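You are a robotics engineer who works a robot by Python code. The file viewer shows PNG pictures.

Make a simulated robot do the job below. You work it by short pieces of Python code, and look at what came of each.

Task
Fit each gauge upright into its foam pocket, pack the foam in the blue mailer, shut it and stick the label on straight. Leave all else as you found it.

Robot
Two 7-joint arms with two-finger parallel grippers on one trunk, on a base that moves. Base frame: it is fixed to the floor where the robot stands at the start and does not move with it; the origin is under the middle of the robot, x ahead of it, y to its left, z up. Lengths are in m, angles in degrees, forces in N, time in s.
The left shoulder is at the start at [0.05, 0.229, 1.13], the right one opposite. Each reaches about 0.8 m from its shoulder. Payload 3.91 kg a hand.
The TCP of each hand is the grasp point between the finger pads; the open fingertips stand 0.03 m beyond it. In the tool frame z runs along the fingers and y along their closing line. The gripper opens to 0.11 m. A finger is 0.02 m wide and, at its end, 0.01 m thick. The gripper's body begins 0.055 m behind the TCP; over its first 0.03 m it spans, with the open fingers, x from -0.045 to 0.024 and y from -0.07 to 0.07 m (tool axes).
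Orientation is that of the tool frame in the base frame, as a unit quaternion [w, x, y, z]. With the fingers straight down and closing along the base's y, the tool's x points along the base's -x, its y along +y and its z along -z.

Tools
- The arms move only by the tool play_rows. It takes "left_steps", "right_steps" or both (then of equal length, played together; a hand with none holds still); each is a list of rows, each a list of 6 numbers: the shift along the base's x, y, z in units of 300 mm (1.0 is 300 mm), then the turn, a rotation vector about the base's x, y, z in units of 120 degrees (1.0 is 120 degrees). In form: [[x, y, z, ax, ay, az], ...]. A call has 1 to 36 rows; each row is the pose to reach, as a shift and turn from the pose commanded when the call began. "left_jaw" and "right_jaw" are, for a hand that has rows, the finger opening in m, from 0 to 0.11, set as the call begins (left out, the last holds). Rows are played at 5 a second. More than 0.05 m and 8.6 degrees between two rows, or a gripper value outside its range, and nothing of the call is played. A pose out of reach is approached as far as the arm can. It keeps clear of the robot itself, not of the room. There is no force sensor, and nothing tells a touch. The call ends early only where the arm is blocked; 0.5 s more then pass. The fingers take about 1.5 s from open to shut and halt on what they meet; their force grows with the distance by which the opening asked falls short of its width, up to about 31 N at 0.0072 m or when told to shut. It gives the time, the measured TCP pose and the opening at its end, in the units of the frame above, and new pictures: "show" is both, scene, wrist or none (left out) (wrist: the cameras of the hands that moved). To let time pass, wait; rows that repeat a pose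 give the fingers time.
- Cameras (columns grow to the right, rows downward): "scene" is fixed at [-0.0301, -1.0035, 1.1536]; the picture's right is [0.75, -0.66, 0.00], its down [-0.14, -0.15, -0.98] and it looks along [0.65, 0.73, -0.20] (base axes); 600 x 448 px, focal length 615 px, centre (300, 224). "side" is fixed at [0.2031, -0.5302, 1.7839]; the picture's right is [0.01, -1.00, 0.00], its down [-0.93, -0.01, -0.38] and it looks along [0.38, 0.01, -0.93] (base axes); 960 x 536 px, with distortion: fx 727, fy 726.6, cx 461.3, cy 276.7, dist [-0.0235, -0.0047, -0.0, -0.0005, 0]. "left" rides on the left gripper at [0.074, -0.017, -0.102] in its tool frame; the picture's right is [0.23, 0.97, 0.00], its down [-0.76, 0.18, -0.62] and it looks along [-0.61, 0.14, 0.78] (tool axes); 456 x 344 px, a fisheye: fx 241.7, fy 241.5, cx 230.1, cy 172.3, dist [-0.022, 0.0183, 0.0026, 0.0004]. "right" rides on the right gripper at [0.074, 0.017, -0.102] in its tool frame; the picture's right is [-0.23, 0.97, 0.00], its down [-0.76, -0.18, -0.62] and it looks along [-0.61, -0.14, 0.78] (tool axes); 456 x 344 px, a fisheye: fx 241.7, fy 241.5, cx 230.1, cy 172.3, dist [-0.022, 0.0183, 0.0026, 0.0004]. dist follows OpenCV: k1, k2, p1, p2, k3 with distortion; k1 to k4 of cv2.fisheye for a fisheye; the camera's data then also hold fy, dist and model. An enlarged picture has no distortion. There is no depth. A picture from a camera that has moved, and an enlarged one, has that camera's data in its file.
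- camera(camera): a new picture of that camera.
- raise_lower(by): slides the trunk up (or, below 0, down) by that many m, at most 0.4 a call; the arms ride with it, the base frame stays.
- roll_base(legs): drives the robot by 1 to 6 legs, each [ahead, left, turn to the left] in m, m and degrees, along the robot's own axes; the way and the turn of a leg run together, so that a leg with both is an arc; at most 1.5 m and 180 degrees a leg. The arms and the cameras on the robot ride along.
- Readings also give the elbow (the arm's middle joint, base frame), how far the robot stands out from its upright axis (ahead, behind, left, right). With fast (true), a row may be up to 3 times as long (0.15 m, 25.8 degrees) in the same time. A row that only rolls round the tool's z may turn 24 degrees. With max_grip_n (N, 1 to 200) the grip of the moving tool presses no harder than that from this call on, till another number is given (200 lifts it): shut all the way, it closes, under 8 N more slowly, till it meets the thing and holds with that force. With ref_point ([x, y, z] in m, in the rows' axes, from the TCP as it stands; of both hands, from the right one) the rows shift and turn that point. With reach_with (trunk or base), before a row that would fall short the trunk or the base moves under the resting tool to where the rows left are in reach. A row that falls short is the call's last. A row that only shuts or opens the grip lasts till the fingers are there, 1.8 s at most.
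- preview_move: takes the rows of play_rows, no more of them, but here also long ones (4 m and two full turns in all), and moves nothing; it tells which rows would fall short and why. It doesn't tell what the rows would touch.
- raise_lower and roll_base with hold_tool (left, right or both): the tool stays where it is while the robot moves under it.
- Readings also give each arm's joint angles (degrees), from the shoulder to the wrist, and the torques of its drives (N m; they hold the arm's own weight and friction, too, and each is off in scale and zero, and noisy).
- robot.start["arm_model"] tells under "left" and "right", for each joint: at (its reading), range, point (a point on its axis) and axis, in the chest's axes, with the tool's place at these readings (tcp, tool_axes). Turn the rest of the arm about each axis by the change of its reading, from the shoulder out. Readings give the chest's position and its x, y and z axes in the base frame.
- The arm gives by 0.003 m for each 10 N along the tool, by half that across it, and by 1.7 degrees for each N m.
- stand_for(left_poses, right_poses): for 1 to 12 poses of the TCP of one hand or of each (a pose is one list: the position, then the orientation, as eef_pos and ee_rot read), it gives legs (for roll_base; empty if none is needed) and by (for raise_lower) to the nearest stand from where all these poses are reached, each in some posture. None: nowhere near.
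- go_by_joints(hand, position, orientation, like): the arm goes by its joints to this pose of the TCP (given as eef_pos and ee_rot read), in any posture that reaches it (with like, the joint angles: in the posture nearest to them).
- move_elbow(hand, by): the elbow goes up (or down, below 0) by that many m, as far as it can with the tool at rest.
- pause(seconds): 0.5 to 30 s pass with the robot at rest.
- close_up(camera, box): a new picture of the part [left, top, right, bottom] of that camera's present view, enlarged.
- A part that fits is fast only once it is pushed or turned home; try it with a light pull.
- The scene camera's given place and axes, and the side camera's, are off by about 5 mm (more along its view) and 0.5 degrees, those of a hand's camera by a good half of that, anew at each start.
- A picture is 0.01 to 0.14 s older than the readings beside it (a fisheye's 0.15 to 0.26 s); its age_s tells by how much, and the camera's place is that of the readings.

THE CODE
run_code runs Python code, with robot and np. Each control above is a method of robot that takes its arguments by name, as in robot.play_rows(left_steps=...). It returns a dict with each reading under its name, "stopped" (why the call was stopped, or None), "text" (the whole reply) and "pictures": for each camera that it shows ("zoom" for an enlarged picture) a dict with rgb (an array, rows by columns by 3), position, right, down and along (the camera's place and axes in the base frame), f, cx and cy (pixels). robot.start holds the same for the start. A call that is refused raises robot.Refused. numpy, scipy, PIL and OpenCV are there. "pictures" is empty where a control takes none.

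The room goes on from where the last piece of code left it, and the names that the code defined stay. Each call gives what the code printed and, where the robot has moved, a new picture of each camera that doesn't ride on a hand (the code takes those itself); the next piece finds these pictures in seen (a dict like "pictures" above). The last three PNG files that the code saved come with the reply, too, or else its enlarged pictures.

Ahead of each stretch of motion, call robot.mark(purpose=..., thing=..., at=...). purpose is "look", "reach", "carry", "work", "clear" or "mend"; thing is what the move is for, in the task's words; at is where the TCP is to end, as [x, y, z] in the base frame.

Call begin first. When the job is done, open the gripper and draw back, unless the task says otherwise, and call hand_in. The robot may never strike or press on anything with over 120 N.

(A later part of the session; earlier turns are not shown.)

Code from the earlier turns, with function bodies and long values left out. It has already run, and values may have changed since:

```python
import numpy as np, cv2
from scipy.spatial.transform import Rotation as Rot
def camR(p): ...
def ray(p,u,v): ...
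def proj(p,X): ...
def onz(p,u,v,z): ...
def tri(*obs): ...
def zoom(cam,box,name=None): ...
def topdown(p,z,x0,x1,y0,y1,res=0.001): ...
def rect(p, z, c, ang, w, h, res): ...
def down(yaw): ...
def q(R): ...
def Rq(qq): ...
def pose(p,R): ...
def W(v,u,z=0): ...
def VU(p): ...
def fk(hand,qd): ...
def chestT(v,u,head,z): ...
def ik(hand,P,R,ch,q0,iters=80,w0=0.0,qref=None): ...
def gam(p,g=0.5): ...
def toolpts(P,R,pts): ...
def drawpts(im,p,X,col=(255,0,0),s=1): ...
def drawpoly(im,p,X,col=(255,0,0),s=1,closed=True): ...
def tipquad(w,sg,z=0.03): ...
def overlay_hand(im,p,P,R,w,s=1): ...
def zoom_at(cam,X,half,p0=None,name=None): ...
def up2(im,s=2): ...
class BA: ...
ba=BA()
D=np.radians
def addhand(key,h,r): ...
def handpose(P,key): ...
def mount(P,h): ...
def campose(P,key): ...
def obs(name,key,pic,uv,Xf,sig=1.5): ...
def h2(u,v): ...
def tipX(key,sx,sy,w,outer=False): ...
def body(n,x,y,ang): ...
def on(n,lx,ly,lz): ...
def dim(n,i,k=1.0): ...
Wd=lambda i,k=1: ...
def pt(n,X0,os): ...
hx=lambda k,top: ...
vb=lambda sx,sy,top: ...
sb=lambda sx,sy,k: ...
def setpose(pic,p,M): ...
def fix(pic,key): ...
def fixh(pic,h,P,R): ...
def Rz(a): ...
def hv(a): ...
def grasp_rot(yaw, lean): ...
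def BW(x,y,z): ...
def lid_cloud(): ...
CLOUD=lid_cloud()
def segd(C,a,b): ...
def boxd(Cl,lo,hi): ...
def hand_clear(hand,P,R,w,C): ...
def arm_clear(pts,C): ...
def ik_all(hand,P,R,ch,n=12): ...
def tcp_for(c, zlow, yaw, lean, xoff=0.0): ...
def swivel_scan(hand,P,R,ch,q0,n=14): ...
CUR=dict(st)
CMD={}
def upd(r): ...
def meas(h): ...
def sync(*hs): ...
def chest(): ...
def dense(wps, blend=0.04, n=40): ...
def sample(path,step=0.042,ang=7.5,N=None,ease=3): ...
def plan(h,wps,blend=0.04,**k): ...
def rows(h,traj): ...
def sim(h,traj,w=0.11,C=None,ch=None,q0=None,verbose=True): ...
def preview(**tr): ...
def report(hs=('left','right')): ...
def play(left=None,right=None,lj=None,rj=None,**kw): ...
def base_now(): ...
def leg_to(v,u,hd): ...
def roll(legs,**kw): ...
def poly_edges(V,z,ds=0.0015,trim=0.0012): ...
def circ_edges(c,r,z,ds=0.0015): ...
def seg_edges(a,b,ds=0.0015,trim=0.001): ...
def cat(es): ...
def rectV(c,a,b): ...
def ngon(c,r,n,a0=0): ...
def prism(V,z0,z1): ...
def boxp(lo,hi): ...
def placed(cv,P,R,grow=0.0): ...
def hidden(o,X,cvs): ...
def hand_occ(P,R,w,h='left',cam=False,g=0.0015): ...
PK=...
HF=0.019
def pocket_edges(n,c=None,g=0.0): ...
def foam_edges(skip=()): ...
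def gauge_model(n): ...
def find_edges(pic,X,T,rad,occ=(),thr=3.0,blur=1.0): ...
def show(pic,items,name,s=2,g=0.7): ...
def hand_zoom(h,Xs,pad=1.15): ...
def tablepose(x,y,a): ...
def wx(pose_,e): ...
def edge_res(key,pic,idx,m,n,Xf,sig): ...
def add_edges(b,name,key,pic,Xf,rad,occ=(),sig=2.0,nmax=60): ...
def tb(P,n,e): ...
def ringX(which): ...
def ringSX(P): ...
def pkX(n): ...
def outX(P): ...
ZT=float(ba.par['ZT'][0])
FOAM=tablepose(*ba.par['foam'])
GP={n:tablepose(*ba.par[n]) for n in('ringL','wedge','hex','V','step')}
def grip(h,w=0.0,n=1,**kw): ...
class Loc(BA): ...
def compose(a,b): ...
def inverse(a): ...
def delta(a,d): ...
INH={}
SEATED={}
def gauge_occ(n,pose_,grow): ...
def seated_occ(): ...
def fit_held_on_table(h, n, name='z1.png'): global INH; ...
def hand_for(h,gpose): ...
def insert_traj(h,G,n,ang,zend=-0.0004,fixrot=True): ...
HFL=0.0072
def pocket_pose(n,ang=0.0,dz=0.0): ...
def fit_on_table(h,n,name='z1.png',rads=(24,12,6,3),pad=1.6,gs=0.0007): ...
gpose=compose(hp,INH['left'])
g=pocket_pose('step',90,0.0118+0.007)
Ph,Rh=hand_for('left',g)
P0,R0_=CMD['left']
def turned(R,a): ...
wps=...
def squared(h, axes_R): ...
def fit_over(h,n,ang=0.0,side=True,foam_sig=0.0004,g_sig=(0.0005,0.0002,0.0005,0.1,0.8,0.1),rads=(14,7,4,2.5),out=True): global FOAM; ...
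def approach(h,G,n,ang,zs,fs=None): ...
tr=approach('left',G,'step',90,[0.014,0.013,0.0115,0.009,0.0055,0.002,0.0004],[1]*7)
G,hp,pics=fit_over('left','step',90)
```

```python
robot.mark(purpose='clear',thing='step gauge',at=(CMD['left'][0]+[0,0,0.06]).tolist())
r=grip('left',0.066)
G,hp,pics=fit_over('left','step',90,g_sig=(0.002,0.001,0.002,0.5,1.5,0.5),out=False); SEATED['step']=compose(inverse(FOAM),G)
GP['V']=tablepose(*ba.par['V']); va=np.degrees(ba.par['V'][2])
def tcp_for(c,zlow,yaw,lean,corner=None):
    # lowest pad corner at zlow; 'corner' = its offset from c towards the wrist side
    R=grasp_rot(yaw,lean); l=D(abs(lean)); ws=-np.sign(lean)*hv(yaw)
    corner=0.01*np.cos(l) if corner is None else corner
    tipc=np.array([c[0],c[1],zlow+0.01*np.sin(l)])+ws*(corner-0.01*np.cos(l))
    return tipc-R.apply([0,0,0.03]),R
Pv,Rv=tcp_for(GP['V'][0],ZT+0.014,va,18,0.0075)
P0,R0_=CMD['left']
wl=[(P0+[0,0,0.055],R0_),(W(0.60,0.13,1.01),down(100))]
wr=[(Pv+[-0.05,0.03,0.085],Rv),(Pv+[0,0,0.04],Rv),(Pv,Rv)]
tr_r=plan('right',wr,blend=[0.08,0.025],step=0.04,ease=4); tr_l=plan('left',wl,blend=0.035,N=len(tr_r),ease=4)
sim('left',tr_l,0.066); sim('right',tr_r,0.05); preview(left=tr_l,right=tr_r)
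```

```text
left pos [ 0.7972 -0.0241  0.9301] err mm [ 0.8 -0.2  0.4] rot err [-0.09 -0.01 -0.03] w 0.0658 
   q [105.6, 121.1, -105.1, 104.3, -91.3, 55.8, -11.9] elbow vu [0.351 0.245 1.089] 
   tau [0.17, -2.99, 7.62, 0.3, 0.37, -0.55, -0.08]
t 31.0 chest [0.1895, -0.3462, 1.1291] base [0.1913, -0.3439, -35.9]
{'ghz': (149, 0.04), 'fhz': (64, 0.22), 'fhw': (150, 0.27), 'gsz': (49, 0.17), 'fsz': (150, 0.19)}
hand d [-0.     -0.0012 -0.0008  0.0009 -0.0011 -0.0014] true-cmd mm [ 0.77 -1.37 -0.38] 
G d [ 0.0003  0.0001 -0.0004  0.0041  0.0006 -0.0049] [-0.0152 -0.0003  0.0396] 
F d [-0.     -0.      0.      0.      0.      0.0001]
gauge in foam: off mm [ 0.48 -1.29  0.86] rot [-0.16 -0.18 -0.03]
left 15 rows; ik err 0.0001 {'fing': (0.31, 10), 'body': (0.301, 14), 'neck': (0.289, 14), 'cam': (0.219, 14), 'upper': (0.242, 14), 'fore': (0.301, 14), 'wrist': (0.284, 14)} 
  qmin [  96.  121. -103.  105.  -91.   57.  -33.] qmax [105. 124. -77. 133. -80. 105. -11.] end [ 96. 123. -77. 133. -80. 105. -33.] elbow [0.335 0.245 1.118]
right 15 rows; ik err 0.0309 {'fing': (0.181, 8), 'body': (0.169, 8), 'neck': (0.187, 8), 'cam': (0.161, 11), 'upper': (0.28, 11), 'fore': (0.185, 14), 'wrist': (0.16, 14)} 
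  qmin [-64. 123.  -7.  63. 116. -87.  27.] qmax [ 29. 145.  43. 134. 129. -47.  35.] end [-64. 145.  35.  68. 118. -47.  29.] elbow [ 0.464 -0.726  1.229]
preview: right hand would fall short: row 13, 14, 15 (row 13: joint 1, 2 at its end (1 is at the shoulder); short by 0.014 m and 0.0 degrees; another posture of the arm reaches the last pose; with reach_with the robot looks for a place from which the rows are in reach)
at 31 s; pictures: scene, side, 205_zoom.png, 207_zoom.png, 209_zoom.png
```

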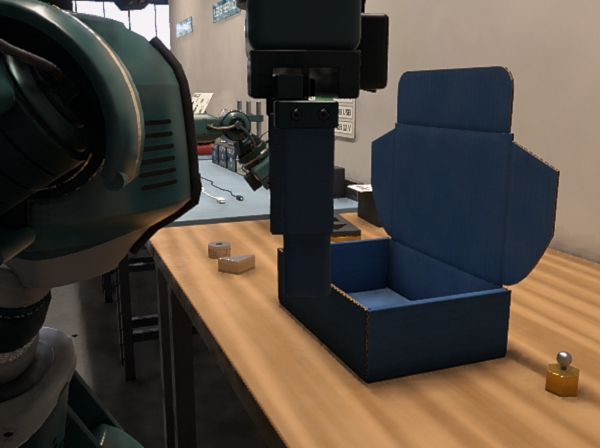

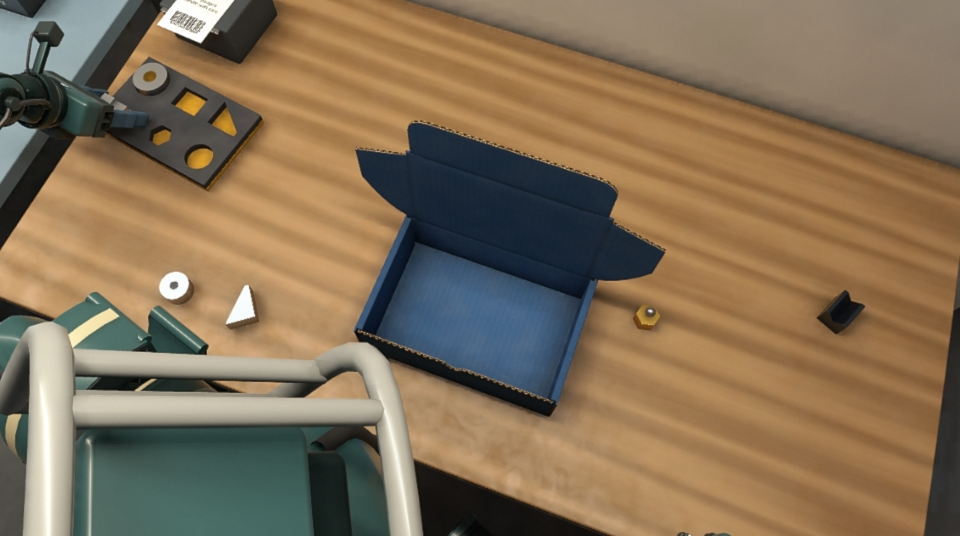

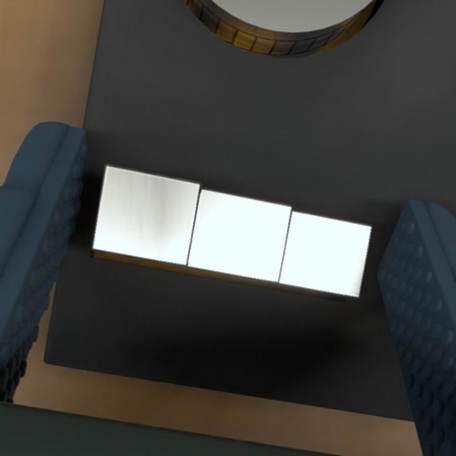

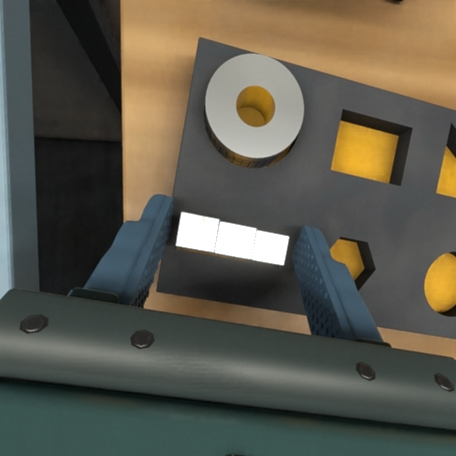

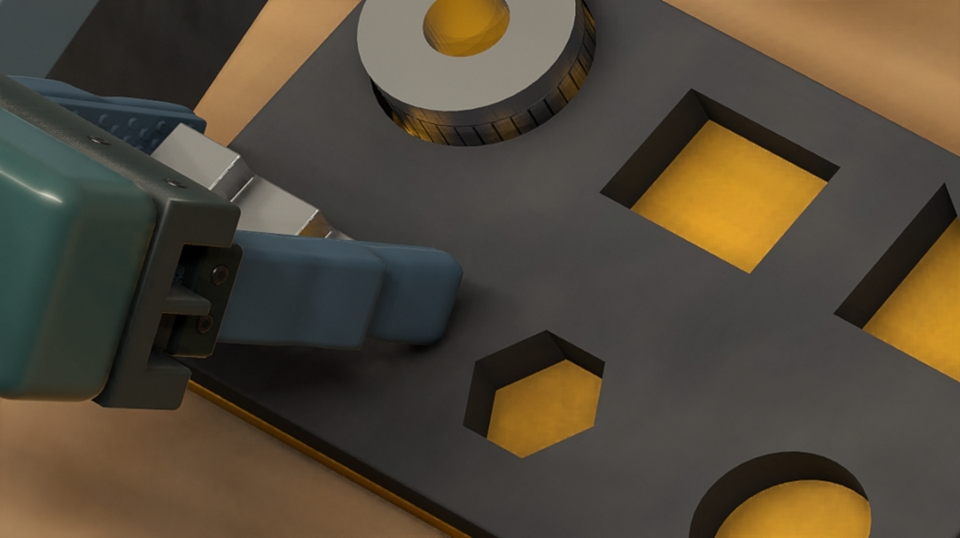

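```python
Ppre=Pv+[-0.025,0.02,0.085]
sols=ik_all('right',Ppre,Rv,chest(),40)
q0=np.array(CUR['right_joint angles']); c,Rc=chest()
def jpath(h,qa,qb,n=30,w=0.05):
    out=[]; worst=1; zmin=9; dev=0; pa=c+Rc@fk(h,qa)[0]; pb=c+Rc@fk(h,qb)[0]
    for t in np.linspace(0,1,n):
        p,Rm,pts,_=fk(h,qa+(qb-qa)*t); p=c+Rc@p; pts=pts@Rc.T+c; R=Rot.from_matrix(Rc@Rm)
        worst=min(worst,*hand_clear(h,p,R,w,CLOUD).values(),*arm_clear(pts,CLOUD).values()); zmin=min(zmin,p[2]); dev=max(dev,segd(p[None],pa,pb))
    return round(float(worst),3),round(float(zmin),3),round(float(dev),3)
for qq,pts in sorted(sols,key=lambda a:np.abs(a[0]-q0).sum()): print(qq.round(0),VU(pts[3]).round(2),jpath('right',q0,qq))
```

```text
[-57. 145.  38.  67. 119. -59.  28.] [ 0.45 -0.72  1.26] (0.158, 1.011, 0.075)
[-57. 145.  39.  67. 119. -59.  28.] [ 0.45 -0.72  1.26] (0.158, 1.011, 0.075)
[-57. 145.  39.  67. 119. -59.  28.] [ 0.45 -0.72  1.26] (0.158, 1.011, 0.075)
[-57. 145.  39.  67. 119. -59.  28.] [ 0.45 -0.72  1.26] (0.158, 1.011, 0.075)
[-60. 142.  46.  67. 113. -62.  30.] [ 0.45 -0.73  1.24] (0.158, 1.011, 0.077)
[-61. 142.  48.  67. 111. -63.  30.] [ 0.45 -0.73  1.24] (0.158, 1.011, 0.078)
[-64. 140.  54.  67. 106. -66.  31.] [ 0.45 -0.74  1.23] (0.158, 1.011, 0.08)
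[-64. 140.  54.  67. 106. -66.  31.] [ 0.45 -0.74  1.23] (0.158, 1.011, 0.08)
[ 86.  43. -69.  67.  71. -89.  31.] [ 0.45 -0.75  1.12] (0.158, 1.002, 0.085)
[ 75.  38. -48.  67.  56. -98.  26.] [ 0.47 -0.74  1.08] (0.158, 1.01, 0.101)
[  73.   37.  -43.   67.   52. -100.   25.] [ 0.47 -0.73  1.07] (0.158, 1.011, 0.105)
[  71.   35.  -39.   67.   49. -102.   23.] [ 0.47 -0.73  1.06] (0.158, 1.011, 0.108)
[  64.   21.  -11.   67.   21. -111.   10.] [ 0.51 -0.68  1.02] (0.158, 1.011, 0.143)
[ 106.   44. -107.   67.   93.  -74.   33.] [ 0.44 -0.75  1.19] (0.158, 0.977, 0.056)
[  67.   -2.   26.   67.  -25. -110.  -16.] [ 0.56 -0.57  1.02] (0.075, 1.011, 0.24)
[  68.   -4.   28.   67.  -28. -109.  -18.] [ 0.56 -0.57  1.03] (0.072, 1.011, 0.248)
[ 74. -12.  46.  67. 133. 102. 153.] [ 0.58 -0.53  1.06] (0.07, 1.011, 0.481)
[ 76. -13.  49.  67. 130. 101. 152.] [ 0.58 -0.52  1.07] (0.073, 1.011, 0.483)
[ 86. -19.  70.  67. 112.  91. 146.] [ 0.59 -0.5   1.11] (0.08, 1.011, 0.502)
[ 86. -19.  71.  67. 111.  90. 146.] [ 0.59 -0.5   1.12] (0.081, 1.011, 0.503)
[ 92. -21.  82.  67. 102.  85. 144.] [ 0.59 -0.49  1.14] (0.089, 1.011, 0.515)
[100. -21.  95.  67.  92.  78. 143.] [ 0.59 -0.49  1.18] (0.103, 1.011, 0.53)
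[109. -19. 113.  67.  77.  68. 144.] [ 0.58 -0.5   1.22] (0.117, 0.999, 0.551)
[112. -17. 118.  67.  72.  65. 145.] [ 0.57 -0.5   1.23] (0.124, 0.991, 0.558)
[ -57.  145.   39.   67.  -61.   59. -152.] [ 0.45 -0.72  1.26] (0.127, 1.011, 0.259)
[124.  -8. 144.  67.  44.  52. 154.] [ 0.54 -0.54  1.29] (0.158, 0.929, 0.592)
[  85.   43.  -68.   67. -110.   90. -150.] [ 0.45 -0.75  1.12] (0.145, 1.011, 0.275)
[  86.   43.  -70.   67. -109.   89. -149.] [ 0.45 -0.75  1.12] (0.144, 1.011, 0.273)
[ 121.   36. -138.   67.  -64.   60. -151.] [ 0.45 -0.73  1.25] (0.096, 0.992, 0.147)
at 31 s; pictures: none, as the robot has not moved
```

```python
tr_l=plan('left',wl,blend=0.035,step=0.04)
robot.mark(purpose='clear',thing='step gauge',at=wl[-1][0].tolist())
r=play(left=tr_l,lj=0.066)
robot.mark(purpose='reach',thing='V-block gauge',at=Pv.tolist())
r=upd(robot.go_by_joints(hand='right',position=Ppre.tolist(),orientation=q(Rv),like=[104,44,-104,67,92,-75,33]))
print(r['stopped']); CMD['right']=(Ppre,Rv); report()
hp=fit_on_table('right','V',rads=(16,8,4,2.5),pad=2.0)
```

```text
left pos [ 0.6087 -0.0804  1.0104] err mm [-0.1 -1.6  0.4] rot err [-0.25  0.06 -0.02] w 0.0658 
   q [89.0, 124.2, -73.4, 133.8, -78.5, 100.8, -33.5] elbow vu [0.329 0.245 1.142] 
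   tau [-0.91, 1.31, 5.84, -1.51, 0.21, -0.09, -0.14]
t 33.9 chest [0.1901, -0.3462, 1.1315] base [0.1913, -0.3439, -35.9]
None
left pos [ 0.6091 -0.0804  1.0102] err mm [ 0.3 -1.6  0.2] rot err [-0.25  0.06 -0.02] w 0.0658 
   q [89.1, 124.1, -73.3, 133.6, -78.4, 101.0, -33.4] elbow vu [0.33  0.247 1.136] 
   tau [-1.81, 1.26, 5.89, -1.46, 0.37, 0.04, -0.09]
right pos [ 0.4942 -0.9924  1.0104] err mm [ 1.7  0.1 -0.3] rot err [0.29 0.06 0.32] w 0.1101 
   q [103.6, 43.9, -102.5, 66.4, 90.9, -75.9, 32.2] elbow vu [ 0.443 -0.754  1.181] 
   tau [16.27, -1.87, 6.01, -0.64, -0.17, 0.24, -0.18]
t 37.1 chest [0.1897, -0.3457, 1.1309] base [0.1913, -0.3439, -35.9]
{'g': (173, 0.11)} g [ 0.0005 -0.0003  0.      0.      0.      0.0047] hand [-0.0013  0.0006 -0.001   0.0003  0.0006 -0.0001] 
hand vs planned, gauge frame mm [-0.64  0.82 -1.36] [0.15 0.28 0.04]
at 37 s; pictures: scene, side, z1.png
```

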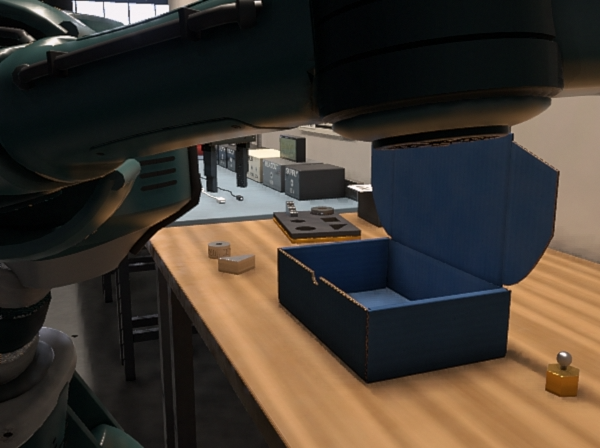

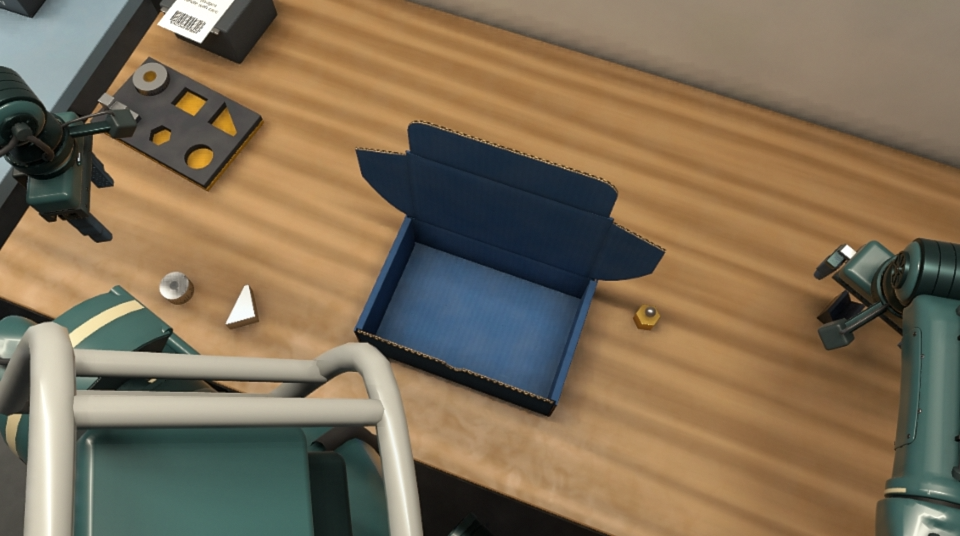

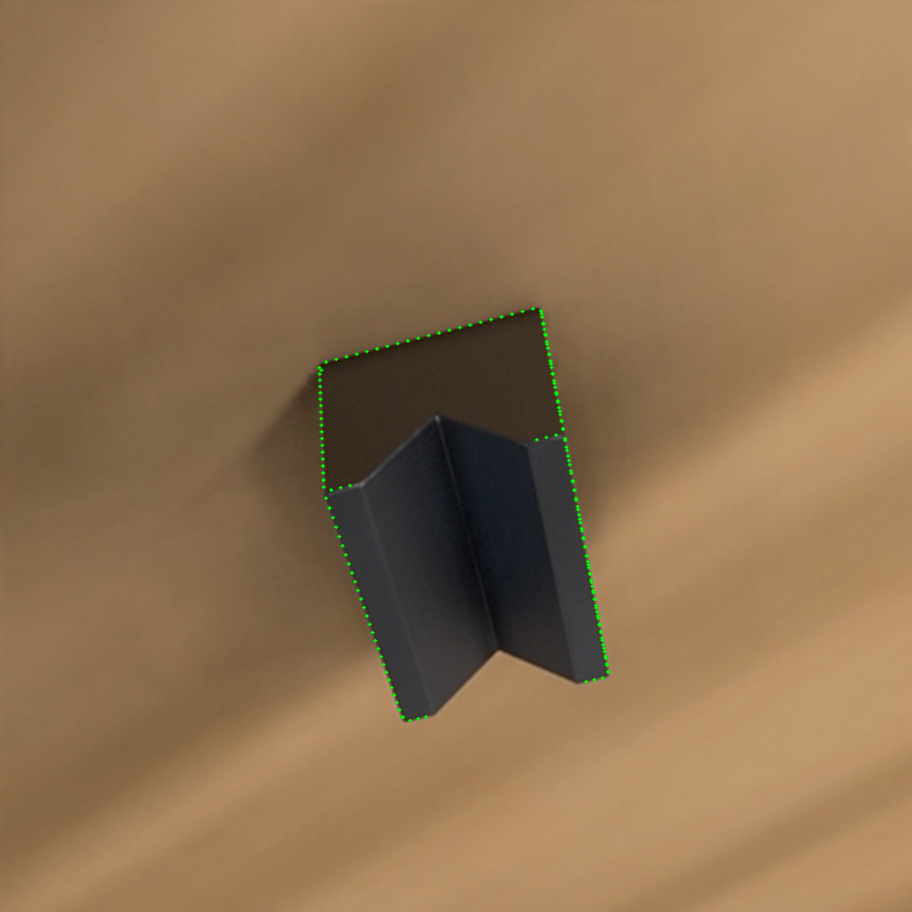

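```python
va=np.degrees(GP['V'][1].as_rotvec()[2]); Pv,Rv=tcp_for(GP['V'][0],ZT+0.015,va,18,0.0075)
tr=plan('right',[(Pv+[0,0,0.035],Rv),(Pv,Rv)],blend=0.025,step=0.025); sim('right',tr,0.05); preview(right=tr)
r=play(right=tr,rj=0.05)
r=grip('right',0.0)
L,hp=fit_held_on_table('right','V')
c_=toolpts(*hp,[[0.0098,0,0.03]]); print('lowest corner',c_[:,2]-ZT)
# stand A checks
def ask(**k):
    r=robot.stand_for(**k); lg=r.get('legs'); p,h=base_now()
    if lg is None: return None
    for l in lg: p=p+Rz(h).apply([l[0],l[1],0]); h+=l[2]
    return VU(p).round(3),round(h+19.6,1),r['by']
g=pocket_pose('V',90,0.02); Ph,Rh=hand_for('right',g)
print(ask(right_poses=[pose(Ph,Rh)]))
print(ask(right_poses=[pose(Ph,Rh),pose(W(0.77,0.04,0.92),down(-29))],left_poses=[pose(W(0.56,0.04,0.92),down(100)),pose(W(0.81,0.29,0.92),down(-29))]))
```

```text
right 6 rows; ik err 0.0001 {'fing': (0.206, 0), 'body': (0.181, 0), 'neck': (0.195, 5), 'cam': (0.158, 0), 'upper': (0.256, 5), 'fore': (0.185, 5), 'wrist': (0.165, 5)} 
  qmin [  94.   38. -103.   55.   90.  -75.   28.] qmax [ 103.   43. -103.   66.   91.  -67.   32.] end [  94.   38. -103.   55.   90.  -67.   28.] elbow [ 0.477 -0.735  1.143]
preview: every row is in reach
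right pos [ 0.5171 -1.0127  0.9279] err mm [-0.8  0.   1.2] rot err [ 0.25 -0.05  0.06] w 0.0497 
   q [93.7, 37.8, -103.3, 54.6, 90.8, -66.7, 27.7] elbow vu [ 0.48  -0.735  1.143] 
   tau [16.56, -1.27, 5.04, -1.07, -0.16, 0.32, -0.17]
t 38.7 chest [0.1893, -0.3454, 1.1306] base [0.1913, -0.3439, -35.9]
right pos [ 0.5173 -1.0126  0.928 ] err mm [-0.6  0.1  1.3] rot err [ 0.25 -0.05  0.06] w 0.032 
   q [93.7, 37.8, -103.3, 54.6, 90.7, -66.6, 27.7] elbow vu [ 0.48  -0.735  1.143] 
   tau [16.67, -0.86, 4.8, -0.84, -0.09, 0.25, -0.18]
t 39.4 chest [0.1893, -0.3453, 1.1306] base [0.1913, -0.3439, -35.9]
{'g': (106, 0.17)} g [-0.0005  0.0003  0.      0.0017  0.0051  0.0013] hand [ 0.0001 -0.0001 -0.0011 -0.0009 -0.0021 -0.    ] in hand [ 0.0076 -0.0001  0.0467]
lowest corner [0.0153]
(array([ 0.215, -0.002,  0.   ]), 43.7, 0.0)
(array([ 0.287, -0.023,  0.   ]), 13.7, 0.0)
at 39 s; pictures: scene, side, z1.png
```

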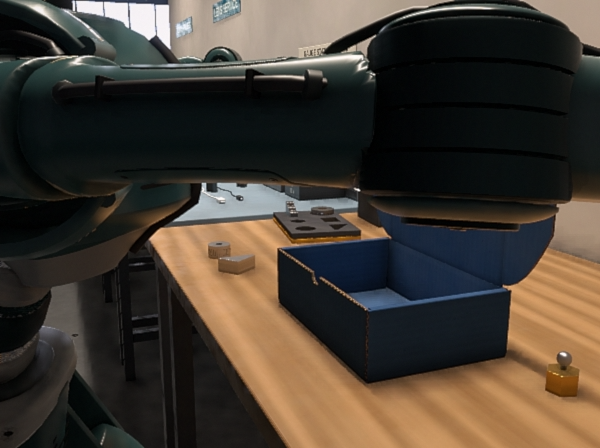

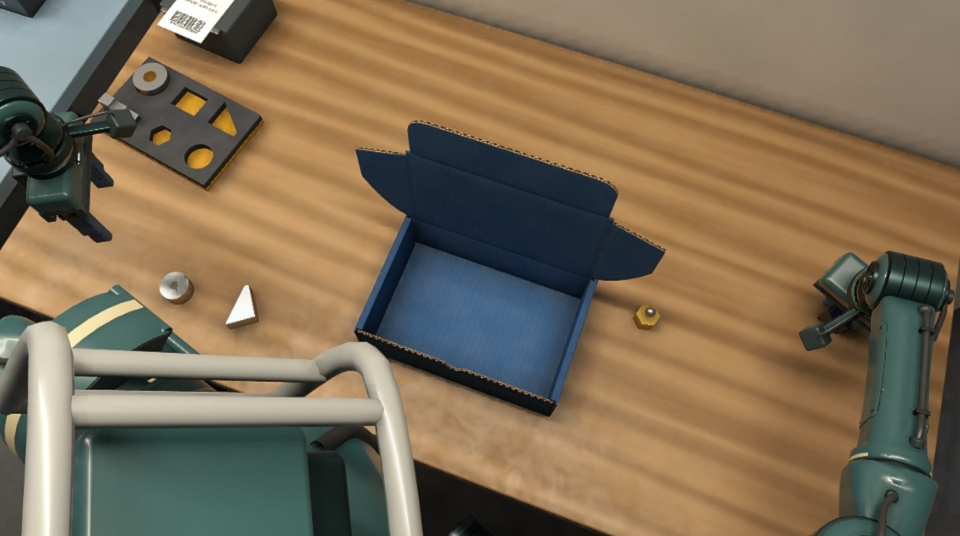

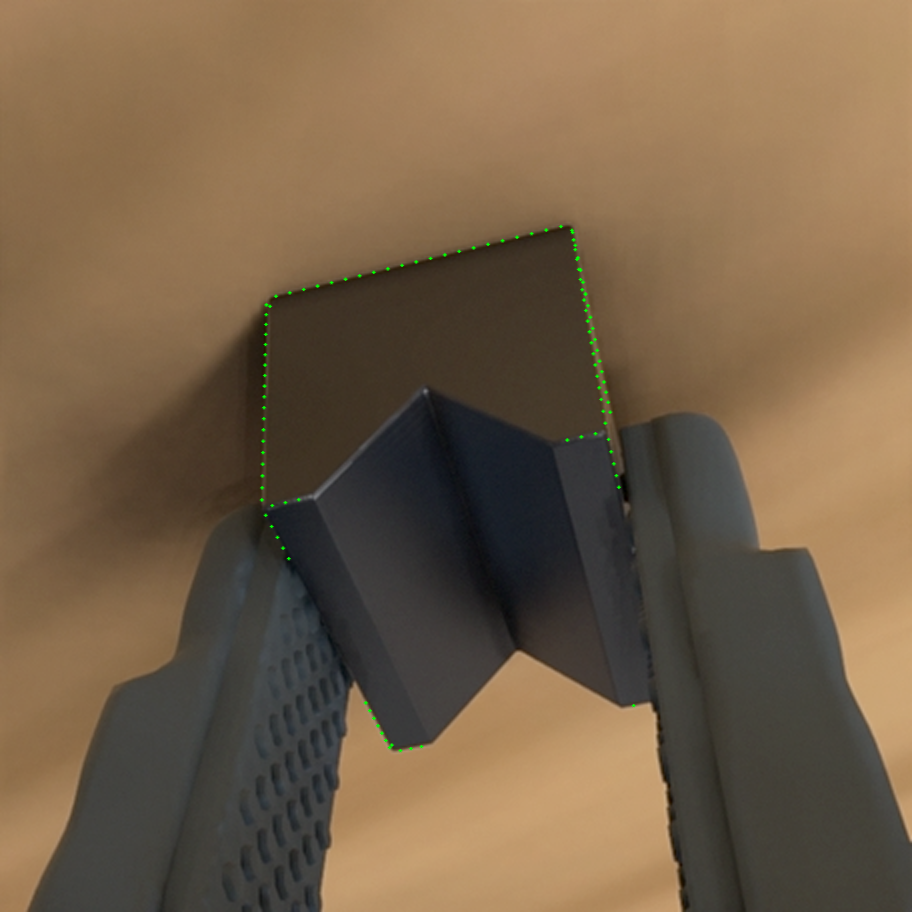

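```python
INH['right']=squared('right',[0,1,0])
STA=(0.285,-0.05,14)
c,Rc=chest(); P0,R0_=CMD['right']; hB=base_now()[1]
Prel=np.array([0.275,-0.36,0]); Pt=c*[1,1,0]+Rc@Prel+[0,0,1.035]; Rt=grasp_rot(hB+40,18)
tr=plan('right',[(P0+[0,0,0.07],R0_),(Pt,Rt)],blend=0.045,step=0.04,ease=3); qr=sim('right',tr,0.032); preview(right=tr)
lg=leg_to(*STA); print(lg)
def arc(lg,t):
    p,h=base_now(); th=lg[2]*t; k=1 if abs(th)<1e-6 else 2*np.sin(D(th)/2)/D(th)
    return p+Rz(h+th/2).apply([lg[0]*t*k,lg[1]*t*k,0]),h+th
ql=CUR['left_joint angles']
for t in np.linspace(0,1,6):
    p,h=arc(lg,t); ch=(p+[0,0,c[2]],Rz(h).as_matrix()); Pr=p+Rz(h).apply(Prel)+[0,0,1.035]; Rr=Rz(h-hB)*Rt
    qr,e,pts=ik('right',Pr,Rr,ch,qr); cl=min(*hand_clear('right',Pr,Rr,0.032,CLOUD).values(),*arm_clear(pts,CLOUD).values())
    ql,el,ptl=ik('left',*CMD['left'],ch,ql)
    print(VU(p).round(3),round(h+19.6,1),'R',VU(Pr).round(3),round(cl,3),'L',ql.round(0),round(el,4),VU(ptl[3]).round(2))
Ph,Rh=hand_for('right',pocket_pose('V',90,0.018))
t2=sample(dense([(Pr,Rr),(W(0.68,-0.03,1.0),Rz(-12)*Rh),(Ph+[0,0,0.045],Rh),(Ph,Rh)],[0.1,0.022])); sim('right',t2,0.032,ch=ch,q0=qr)
```

```text
right 14 rows; ik err 0.0001 {'fing': (0.193, 6), 'body': (0.172, 6), 'neck': (0.19, 4), 'cam': (0.163, 1), 'upper': (0.258, 0), 'fore': (0.186, 0), 'wrist': (0.167, 0)} 
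  qmin [  95.   38. -103.   55.   91.  -95.   -6.] qmax [119. 107. -93. 137. 105. -68.  28.] end [119. 107. -93. 137. 105. -95.  -6.] elbow [ 0.135 -0.769  1.096]
preview: every row is in reach
[-0.014959674866492047, 0.21200899426367367, 30.299999999999997]
[ 0.296 -0.26   0.   ] -16.3 R [ 0.458 -0.683  1.035] 0.215 L [ 89. 124. -73. 134. -78. 101. -33.] 0.0 [0.33 0.25 1.14]
[ 0.302 -0.218  0.   ] -10.2 R [ 0.509 -0.621  1.035] 0.142 L [ 87. 109. -71. 138. -77. 100. -19.] 0.0 [0.36 0.31 1.14]
[ 0.305 -0.175  0.   ] -4.2 R [ 0.553 -0.555  1.035] 0.076 L [ 86.  90. -69. 139. -77. 101.  -6.] 0.0 [0.41 0.36 1.14]
[ 0.303 -0.133  0.   ] 1.9 R [ 0.589 -0.484  1.035] 0.048 L [ 86.  70. -69. 136. -78. 103.   5.] 0.0 [0.46 0.39 1.13]
[ 0.296 -0.091  0.   ] 7.9 R [ 0.618 -0.41   1.035] 0.052 L [ 87.  51. -72. 130. -81. 103.  11.] 0.0 [0.49 0.4  1.13]
[ 0.285 -0.05   0.   ] 14.0 R [ 0.639 -0.333  1.035] 0.045 L [ 89.  35. -74. 121. -83. 103.  13.] 0.0 [0.5  0.4  1.13]
right 16 rows; ik err 0.0002 {'fing': (0.034, 3), 'body': (0.023, 4), 'neck': (0.058, 6), 'cam': (0.079, 9), 'upper': (-0.003, 11), 'fore': (-0.006, 11), 'wrist': (0.039, 4)} 
  qmin [  94.    2. -100.   57.   95.  -93.  -12.] qmax [119. 104. -94. 140. 105. -68.  26.] end [ 94.   2. -98.  57. 102. -68. -12.] elbow [ 0.687 -0.175  1.151]
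at 39 s; pictures: scene, side
```

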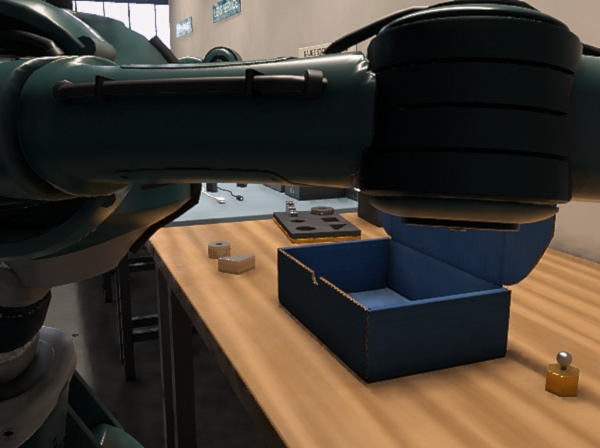

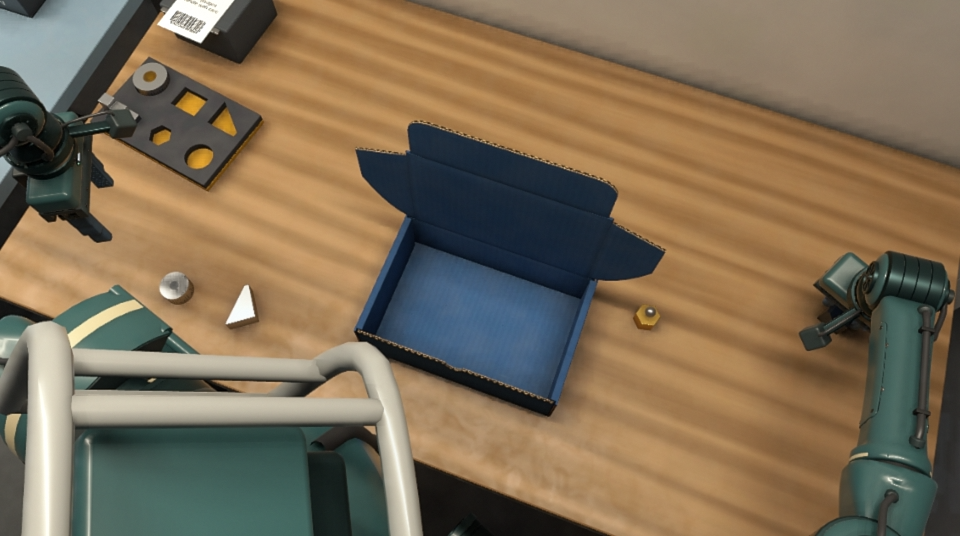

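```python
def arm_clear(pts,C):
    ax=np.cross(pts[5]-pts[3],pts[6]-pts[5]); ax/=np.linalg.norm(ax)+1e-9
    ae=np.cross(pts[3]-pts[1],pts[5]-pts[3]); ae/=np.linalg.norm(ae)+1e-9
    return dict(upper=segd(C,pts[1],pts[3])-0.045,fore=segd(C,pts[3],pts[5])-0.038,wrist=segd(C,pts[5]-0.02*ax,pts[5]+0.02*ax)-0.05,elbow=segd(C,pts[3]-0.035*ae,pts[3]+0.035*ae)-0.055)
hx_,hy_,ha=ba.par['hex']; GP['hex']=tablepose(*ba.par['hex']); ha=np.degrees(ha)
for STA in [(0.24,0.0,10),(0.235,0.02,8)]:
    print('STAND',STA); lg=leg_to(*STA); qr=np.array([119,107,-93,137,105,-95,-6.]); ql=CUR['left_joint angles']
    Prel=np.array([0.32,-0.30,0]); Rt=grasp_rot(hB+40,18)
    for t in np.linspace(0,1,5):
        p,h=arc(lg,t); ch=(p+[0,0,c[2]],Rz(h).as_matrix()); Pr=p+Rz(h).apply(Prel)+[0,0,1.035]; Rr=Rz(h-hB)*Rt
        qr,e,pts=ik('right',Pr,Rr,ch,qr); cl=min(*hand_clear('right',Pr,Rr,0.032,CLOUD).values(),*arm_clear(pts,CLOUD).values())
        ql,el,ptl=ik('left',*CMD['left'],ch,ql)
        print(VU(p).round(3),round(h+19.6,1),'R',VU(Pr).round(3),round(cl,3),'L',ql.round(0),round(el,4),VU(ptl[3]).round(2))
    t2=sample(dense([(Pr,Rr),(W(0.65,-0.04,1.01),Rz(-12)*Rh),(Ph+[0,0,0.045],Rh),(Ph,Rh)],[0.1,0.022])); qq=sim('right',t2,0.032,ch=ch,q0=qr)
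    for yaw,lean in ((ha-60,22),(ha,22)):
        Px,Rx=tcp_for(GP['hex'][0],ZT+0.0132,yaw,lean,0.005)
        t3=sample(dense([(Ph,Rh),(Ph+[0,0,0.06],Rh),(W(0.62,-0.06,1.03),Rz(-20)*Rh),(W(0.57,-0.45,1.03),Rx),(W(0.66,-0.60,0.99),Rx),(Px+[0,0,0.03],Rx),(Px,Rx)],[0.03,0.1,0.1,0.05,0.02])); sim('right',t3,0.045,ch=ch,q0=qq)
```

```text
STAND (0.24, 0.0, 10)
[ 0.296 -0.26   0.   ] -16.3 R [ 0.519 -0.638  1.035] 0.151 L [ 89. 124. -73. 134. -78. 101. -33.] 0.0 [0.33 0.25 1.14]
[ 0.293 -0.193  0.   ] -9.7 R [ 0.558 -0.543  1.035] 0.067 L [ 87. 102. -70. 139. -77. 101. -13.] 0.0 [0.39 0.33 1.14]
[ 0.283 -0.127  0.   ] -3.1 R [ 0.586 -0.444  1.035] 0.048 L [ 86.  75. -69. 136. -78. 103.   5.] 0.0001 [0.46 0.39 1.13]
[ 0.265 -0.062  0.   ] 3.4 R [ 0.602 -0.342  1.035] 0.048 L [ 87.  49. -72. 127. -82. 104.  14.] 0.0001 [0.5  0.4  1.13]
[0.24 0.   0.  ] 10.0 R [ 0.607 -0.24   1.035] 0.048 L [ 89.  27. -76. 113. -86. 103.  15.] 0.0 [0.51 0.41 1.13]
right 14 rows; ik err 0.0002 {'fing': (0.043, 1), 'body': (0.059, 2), 'neck': (0.089, 4), 'cam': (0.09, 7), 'upper': (0.061, 9), 'fore': (0.055, 8), 'wrist': (0.08, 3), 'elbow': (0.045, 9)} 
  qmin [  93.   -0. -100.   46.   99.  -85.  -25.] qmax [117.  88. -96. 136. 106. -69.  17.] end [ 93.  -0. -97.  46. 105. -70. -25.] elbow [ 0.63  -0.141  1.145]
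right 27 rows; ik err 0.0002 {'fing': (0.031, 20), 'body': (0.008, 25), 'neck': (0.03, 26), 'cam': (0.058, 25), 'upper': (0.062, 3), 'fore': (0.059, 26), 'wrist': (0.031, 26), 'elbow': (0.044, 3)} 
  qmin [  94.   -0. -120.   46.   97. -100.  -58.] qmax [122. 119. -94. 139. 109. -69.  24.] end [ 115.   92. -120.   70.  109.  -73.  -58.] elbow [ 0.393 -0.521  1.124]
right 27 rows; ik err 0.0002 {'fing': (0.032, 19), 'body': (0.014, 24), 'neck': (0.035, 25), 'cam': (0.064, 25), 'upper': (0.062, 3), 'fore': (0.044, 26), 'wrist': (0.041, 26), 'elbow': (0.044, 3)} 
  qmin [  94.   -0. -111.   37.  100. -113. -128.] qmax [117. 108. -96. 135. 121. -69.  21.] end [  96.   71. -111.   37.  121.  -96. -128.] elbow [ 0.495 -0.48   1.136]
STAND (0.235, 0.02, 8)
[ 0.296 -0.26   0.   ] -16.3 R [ 0.519 -0.638  1.035] 0.151 L [ 89. 124. -73. 134. -78. 101. -33.] 0.0 [0.33 0.25 1.14]
[ 0.292 -0.188  0.   ] -10.2 R [ 0.553 -0.54   1.035] 0.067 L [ 86. 102. -69. 139. -76. 101. -11.] 0.0 [0.39 0.34 1.14]
[ 0.28  -0.117  0.   ] -4.1 R [ 0.578 -0.439  1.035] 0.048 L [ 86.  74. -69. 136. -78. 103.   7.] 0.0001 [0.47 0.39 1.13]
[ 0.261 -0.047  0.   ] 1.9 R [ 0.591 -0.336  1.035] 0.048 L [ 87.  48. -72. 127. -82. 104.  17.] 0.0001 [0.52 0.41 1.13]
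[0.235 0.02  0.   ] 8.0 R [ 0.594 -0.233  1.035] 0.048 L [ 89.  26. -76. 112. -86. 103.  18.] 0.0 [0.52 0.41 1.13]
right 14 rows; ik err 0.0002 {'fing': (0.043, 1), 'body': (0.067, 2), 'neck': (0.092, 4), 'cam': (0.09, 7), 'upper': (0.075, 9), 'fore': (0.066, 8), 'wrist': (0.087, 3), 'elbow': (0.059, 9)} 
  qmin [  93.   -1. -100.   45.   99.  -85.  -28.] qmax [117.  88. -96. 136. 107. -69.  14.] end [ 93.  -1. -97.  45. 106. -71. -28.] elbow [ 0.619 -0.133  1.145]
right 27 rows; ik err 0.0002 {'fing': (0.031, 20), 'body': (0.008, 25), 'neck': (0.03, 26), 'cam': (0.058, 25), 'upper': (0.076, 3), 'fore': (0.059, 26), 'wrist': (0.031, 26), 'elbow': (0.058, 3)} 
  qmin [  94.   -1. -118.   45.   98.  -98.  -63.] qmax [121. 115. -95. 136. 115. -70.  20.] end [ 110.   86. -118.   62.  115.  -72.  -63.] elbow [ 0.401 -0.499  1.136]
right 27 rows; ik err 0.0003 {'fing': (0.032, 19), 'body': (0.014, 24), 'neck': (0.035, 25), 'cam': (0.064, 25), 'upper': (0.076, 3), 'fore': (0.025, 26), 'wrist': (0.044, 26), 'elbow': (0.058, 3)} 
  qmin [  87.   -1. -108.    7.  101. -112. -142.] qmax [116. 104. -96. 132. 121. -70.  16.] end [  87.   55. -106.    7.  121. -103. -142.] elbow [ 0.54  -0.415  1.116]
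at 39 s; pictures: none, as the robot has not moved
```

```python
STA=(0.238,0.01,9)
Pt=c*[1,1,0]+Rc@Prel+[0,0,1.035]
tr=plan('right',[(P0+[0,0,0.07],R0_),(Pt,Rt)],blend=0.045,step=0.04,ease=3); qr=sim('right',tr,0.032); preview(right=tr)
robot.mark(purpose='carry',thing='V-block gauge',at=(Ph-[0,0,0.018]).tolist())
r=play(right=tr)
cl=CMD['left']
r=roll([leg_to(*STA)],hold_tool='left'); report(); print((meas('left')[0]-cl[0])*1000)
```

```text
right 12 rows; ik err 0.0001 {'fing': (0.152, 11), 'body': (0.14, 6), 'neck': (0.173, 5), 'cam': (0.163, 1), 'upper': (0.263, 0), 'fore': (0.193, 0), 'wrist': (0.167, 0), 'elbow': (0.275, 0)} 
  qmin [  95.   38. -103.   55.   91.  -86.    8.] qmax [117.  90. -96. 136. 103. -68.  28.] end [117.  90. -96. 136. 103. -86.   8.] elbow [ 0.208 -0.798  1.137]
preview: every row is in reach
right pos [ 0.2727 -0.7753  1.0352] err mm [-0.8  0.5  0.2] rot err [-0.49 -0.09 -0.23] w 0.0318 
   q [111.3, 90.6, -90.7, 136.9, 102.2, -86.3, 8.2] elbow vu [ 0.208 -0.8    1.14 ] 
   tau [5.9, -3.99, 5.54, -1.77, 0.05, 0.54, -0.16]
t 42.2 chest [0.1898, -0.3455, 1.1315] base [0.1913, -0.3439, -35.9]
stopped None base vu [ 0.2344 -0.002   0.    ] hd 9.000000000000002
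left pos [ 0.6041 -0.0902  1.0098] err mm [0. 0. 0.] rot err [0. 0. 0.] w 0.0658 
   q [89.3, 26.6, -76.4, 111.8, -85.7, 102.9, 16.3] elbow vu [0.512 0.396 1.135] 
   tau [12.31, 0.29, 6.89, -0.67, 0.27, 0.02, -0.01]
right pos [ 0.4793 -0.4341  1.0343] err mm [0. 0. 0.] rot err [0. 0. 0.] w 0.0318 
   q [111.2, 90.7, -90.8, 136.9, 102.2, -86.3, 8.2] elbow vu [ 0.387 -0.526  1.139] 
   tau [6.48, -3.59, 5.47, -1.41, -0.02, 0.53, -0.21]
t 48.3 chest [0.2201, -0.0824, 1.1321] base [0.2201, -0.0805, -10.6]
[ -4.7432 -11.3965  -0.2   ]
at 48 s; pictures: scene, side
```

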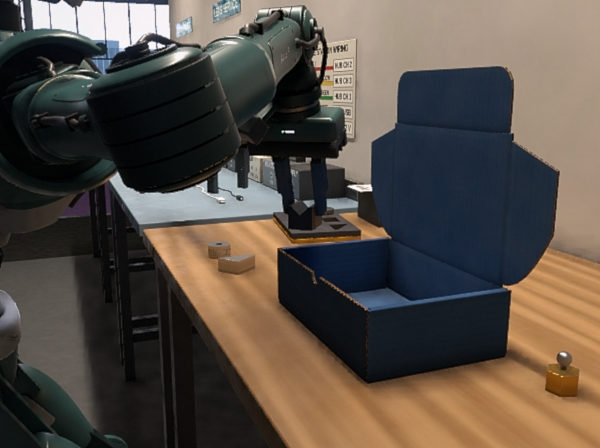

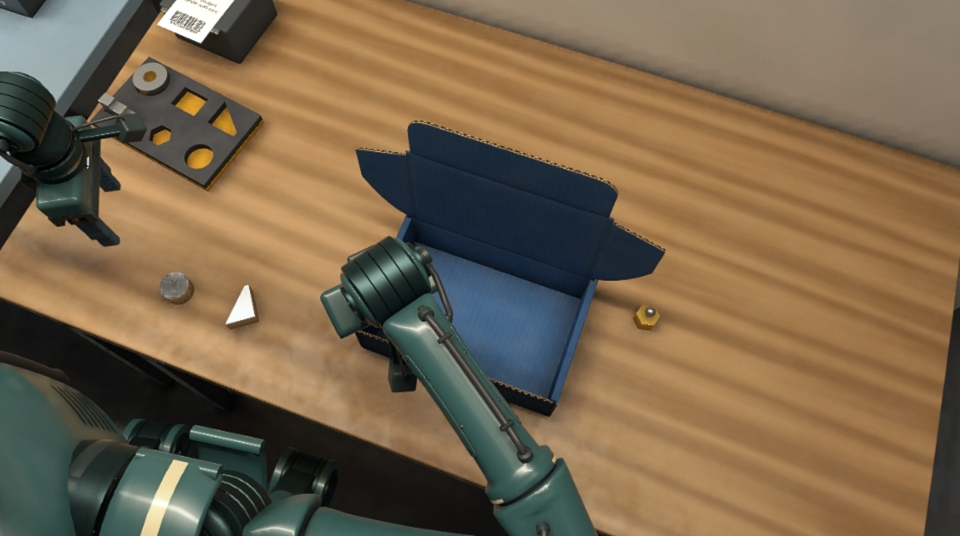

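```python
def arm_cloud(h):
    c_,Rc_=chest(); p,Rm,pts,_=fk(h,CUR[h+'_joint angles']); pts=pts@Rc_.T+c_; P,R=meas(h); out=[]
    sph=np.array([v/np.linalg.norm(v) for v in np.array(np.meshgrid([-1,0,1],[-1,0,1],[-1,0,1])).reshape(3,-1).T if v.any()])
    for t in np.linspace(0,1,7): out.append(pts[3]+(pts[5]-pts[3])*t+0.05*sph)
    cy=-0.017 if h=='left' else 0.017
    for l,r_ in (([0,0,-.13],.045),([0,0,-.085],.045),([0,.04,-.08],.03),([0,-.04,-.08],.03),([.08,cy,-.11],.025),([0,.035,0.01],.02),([0,-.035,0.01],.02)): out.append(P+R.apply(l)+r_*sph)
    return np.vstack(out)
Ph,Rh=hand_for('right',pocket_pose('V',90,0.0118+0.005))
tr=plan('right',[(W(0.68,-0.06,1.01),Rz(-14)*Rh),(Ph+[0,0,0.05],Rh),(Ph,Rh)],blend=[0.1,0.025],step=0.04,ease=4)
sim('right',tr,0.032); sim('right',tr,0.032,C=arm_cloud('left')); preview(right=tr)
```

```text
right 16 rows; ik err 0.0001 {'fing': (0.04, 2), 'body': (0.046, 4), 'neck': (0.066, 5), 'cam': (0.07, 8), 'upper': (0.068, 10), 'fore': (0.052, 9), 'wrist': (0.062, 4), 'elbow': (0.053, 10)} 
  qmin [ 91.  -4. -95.  40.  97. -85. -28.] qmax [111.  89. -91. 137. 103. -72.  14.] end [ 91.  -4. -93.  41. 102. -72. -28.] elbow [ 0.618 -0.132  1.137]
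right 16 rows; ik err 0.0001 {'fing': (0.057, 8), 'body': (0.01, 8), 'neck': (0.032, 9), 'cam': (0.058, 9), 'upper': (0.124, 15), 'fore': (0.034, 15), 'wrist': (0.035, 10), 'elbow': (0.113, 13)} 
  qmin [ 91.  -4. -95.  40.  97. -85. -28.] qmax [111.  89. -91. 137. 103. -72.  14.] end [ 91.  -4. -93.  41. 102. -72. -28.] elbow [ 0.618 -0.132  1.137]
preview: every row is in reach
at 48 s; pictures: scene, side
```

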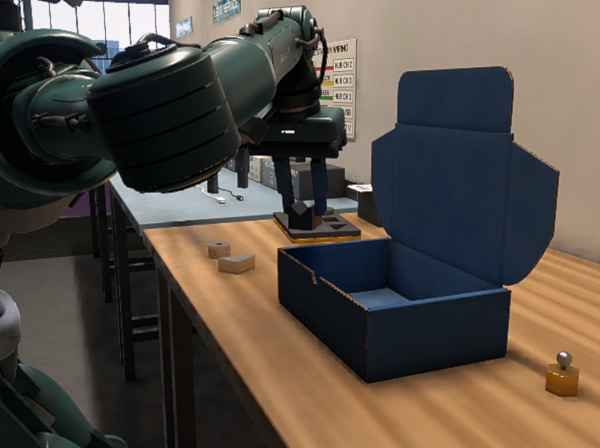

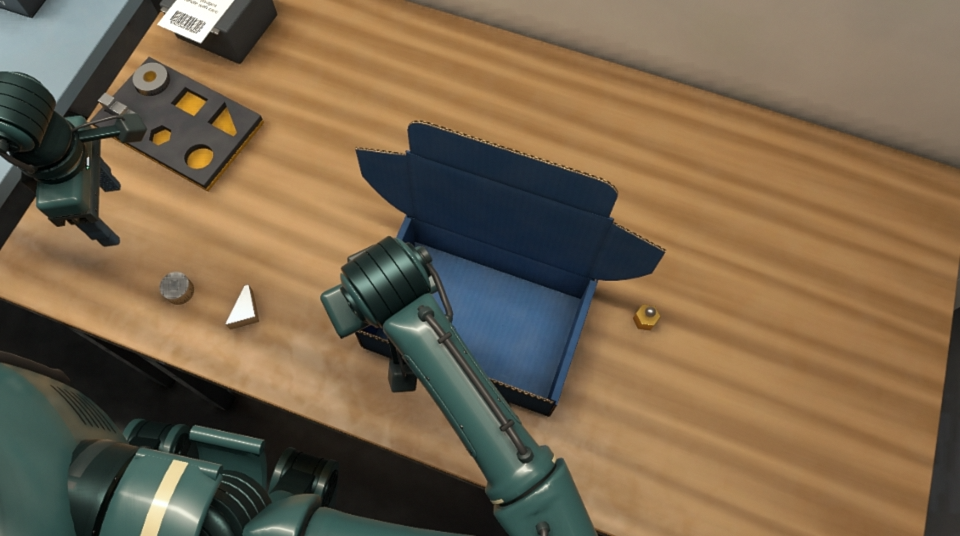

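```python
tr=plan('right',[(W(0.655,-0.10,1.02),Rz(-18)*Rh),(W(0.785,0.02,1.0),Rz(-6)*Rh),(Ph+[0,0,0.05],Rh),(Ph,Rh)],blend=[0.06,0.06,0.025],step=0.04,ease=4)
sim('right',tr,0.032); sim('right',tr,0.032,C=arm_cloud('left')); pv=preview(right=tr)
if 'every row' in pv['text']:
    r=play(right=tr)
    G,hp,pics=fit_over('right','V',90,rads=(20,12,6,3))
```

```text
right 16 rows; ik err 0.0001 {'fing': (0.042, 2), 'body': (0.041, 6), 'neck': (0.06, 6), 'cam': (0.036, 8), 'upper': (0.067, 10), 'fore': (0.038, 8), 'wrist': (0.065, 5), 'elbow': (0.053, 10)} 
  qmin [ 91.  -4. -95.  40.  98. -85. -28.] qmax [111.  89. -91. 137. 103. -72.  14.] end [ 91.  -4. -93.  41. 102. -72. -28.] elbow [ 0.618 -0.132  1.137]
right 16 rows; ik err 0.0001 {'fing': (0.084, 8), 'body': (0.043, 7), 'neck': (0.068, 9), 'cam': (0.084, 12), 'upper': (0.124, 15), 'fore': (0.034, 15), 'wrist': (0.059, 10), 'elbow': (0.113, 13)} 
  qmin [ 91.  -4. -95.  40.  98. -85. -28.] qmax [111.  89. -91. 137. 103. -72.  14.] end [ 91.  -4. -93.  41. 102. -72. -28.] elbow [ 0.618 -0.132  1.137]
preview: every row is in reach
right pos [ 0.8297 -0.1281  0.9517] err mm [2.5 0.8 0.9] rot err [-0.04 -0.08  0.45] w 0.0318 
   q [90.4, -4.5, -91.6, 39.5, 100.0, -73.1, -28.7] elbow vu [ 0.616 -0.131  1.137] 
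   tau [18.72, -0.89, 4.94, -0.14, 0.24, 0.4, -0.26]
t 52.0 chest [0.2205, -0.0822, 1.1338] base [0.2201, -0.0804, -10.6]
{'ghz': (99, 0.14), 'fhz': (108, 0.22), 'fhw': (150, 0.12), 'gsz': (53, 0.27), 'fsz': (150, 0.16)}
hand d [-0.0005  0.0001 -0.0006  0.0011 -0.0011 -0.0088] true-cmd mm [1.95 0.86 0.28] 
G d [-0.0006  0.0001  0.0011  0.0003 -0.0019  0.0004] [0.0071 0.     0.0478] 
F d [-0.0001  0.0002 -0.     -0.      0.      0.0021]
gauge in foam: off mm [ 1.45  2.43 16.24] rot [-0.13 -0.2  -0.2 ]
at 52 s; pictures: scene, side, z1.png, z2.png, z3.png
```

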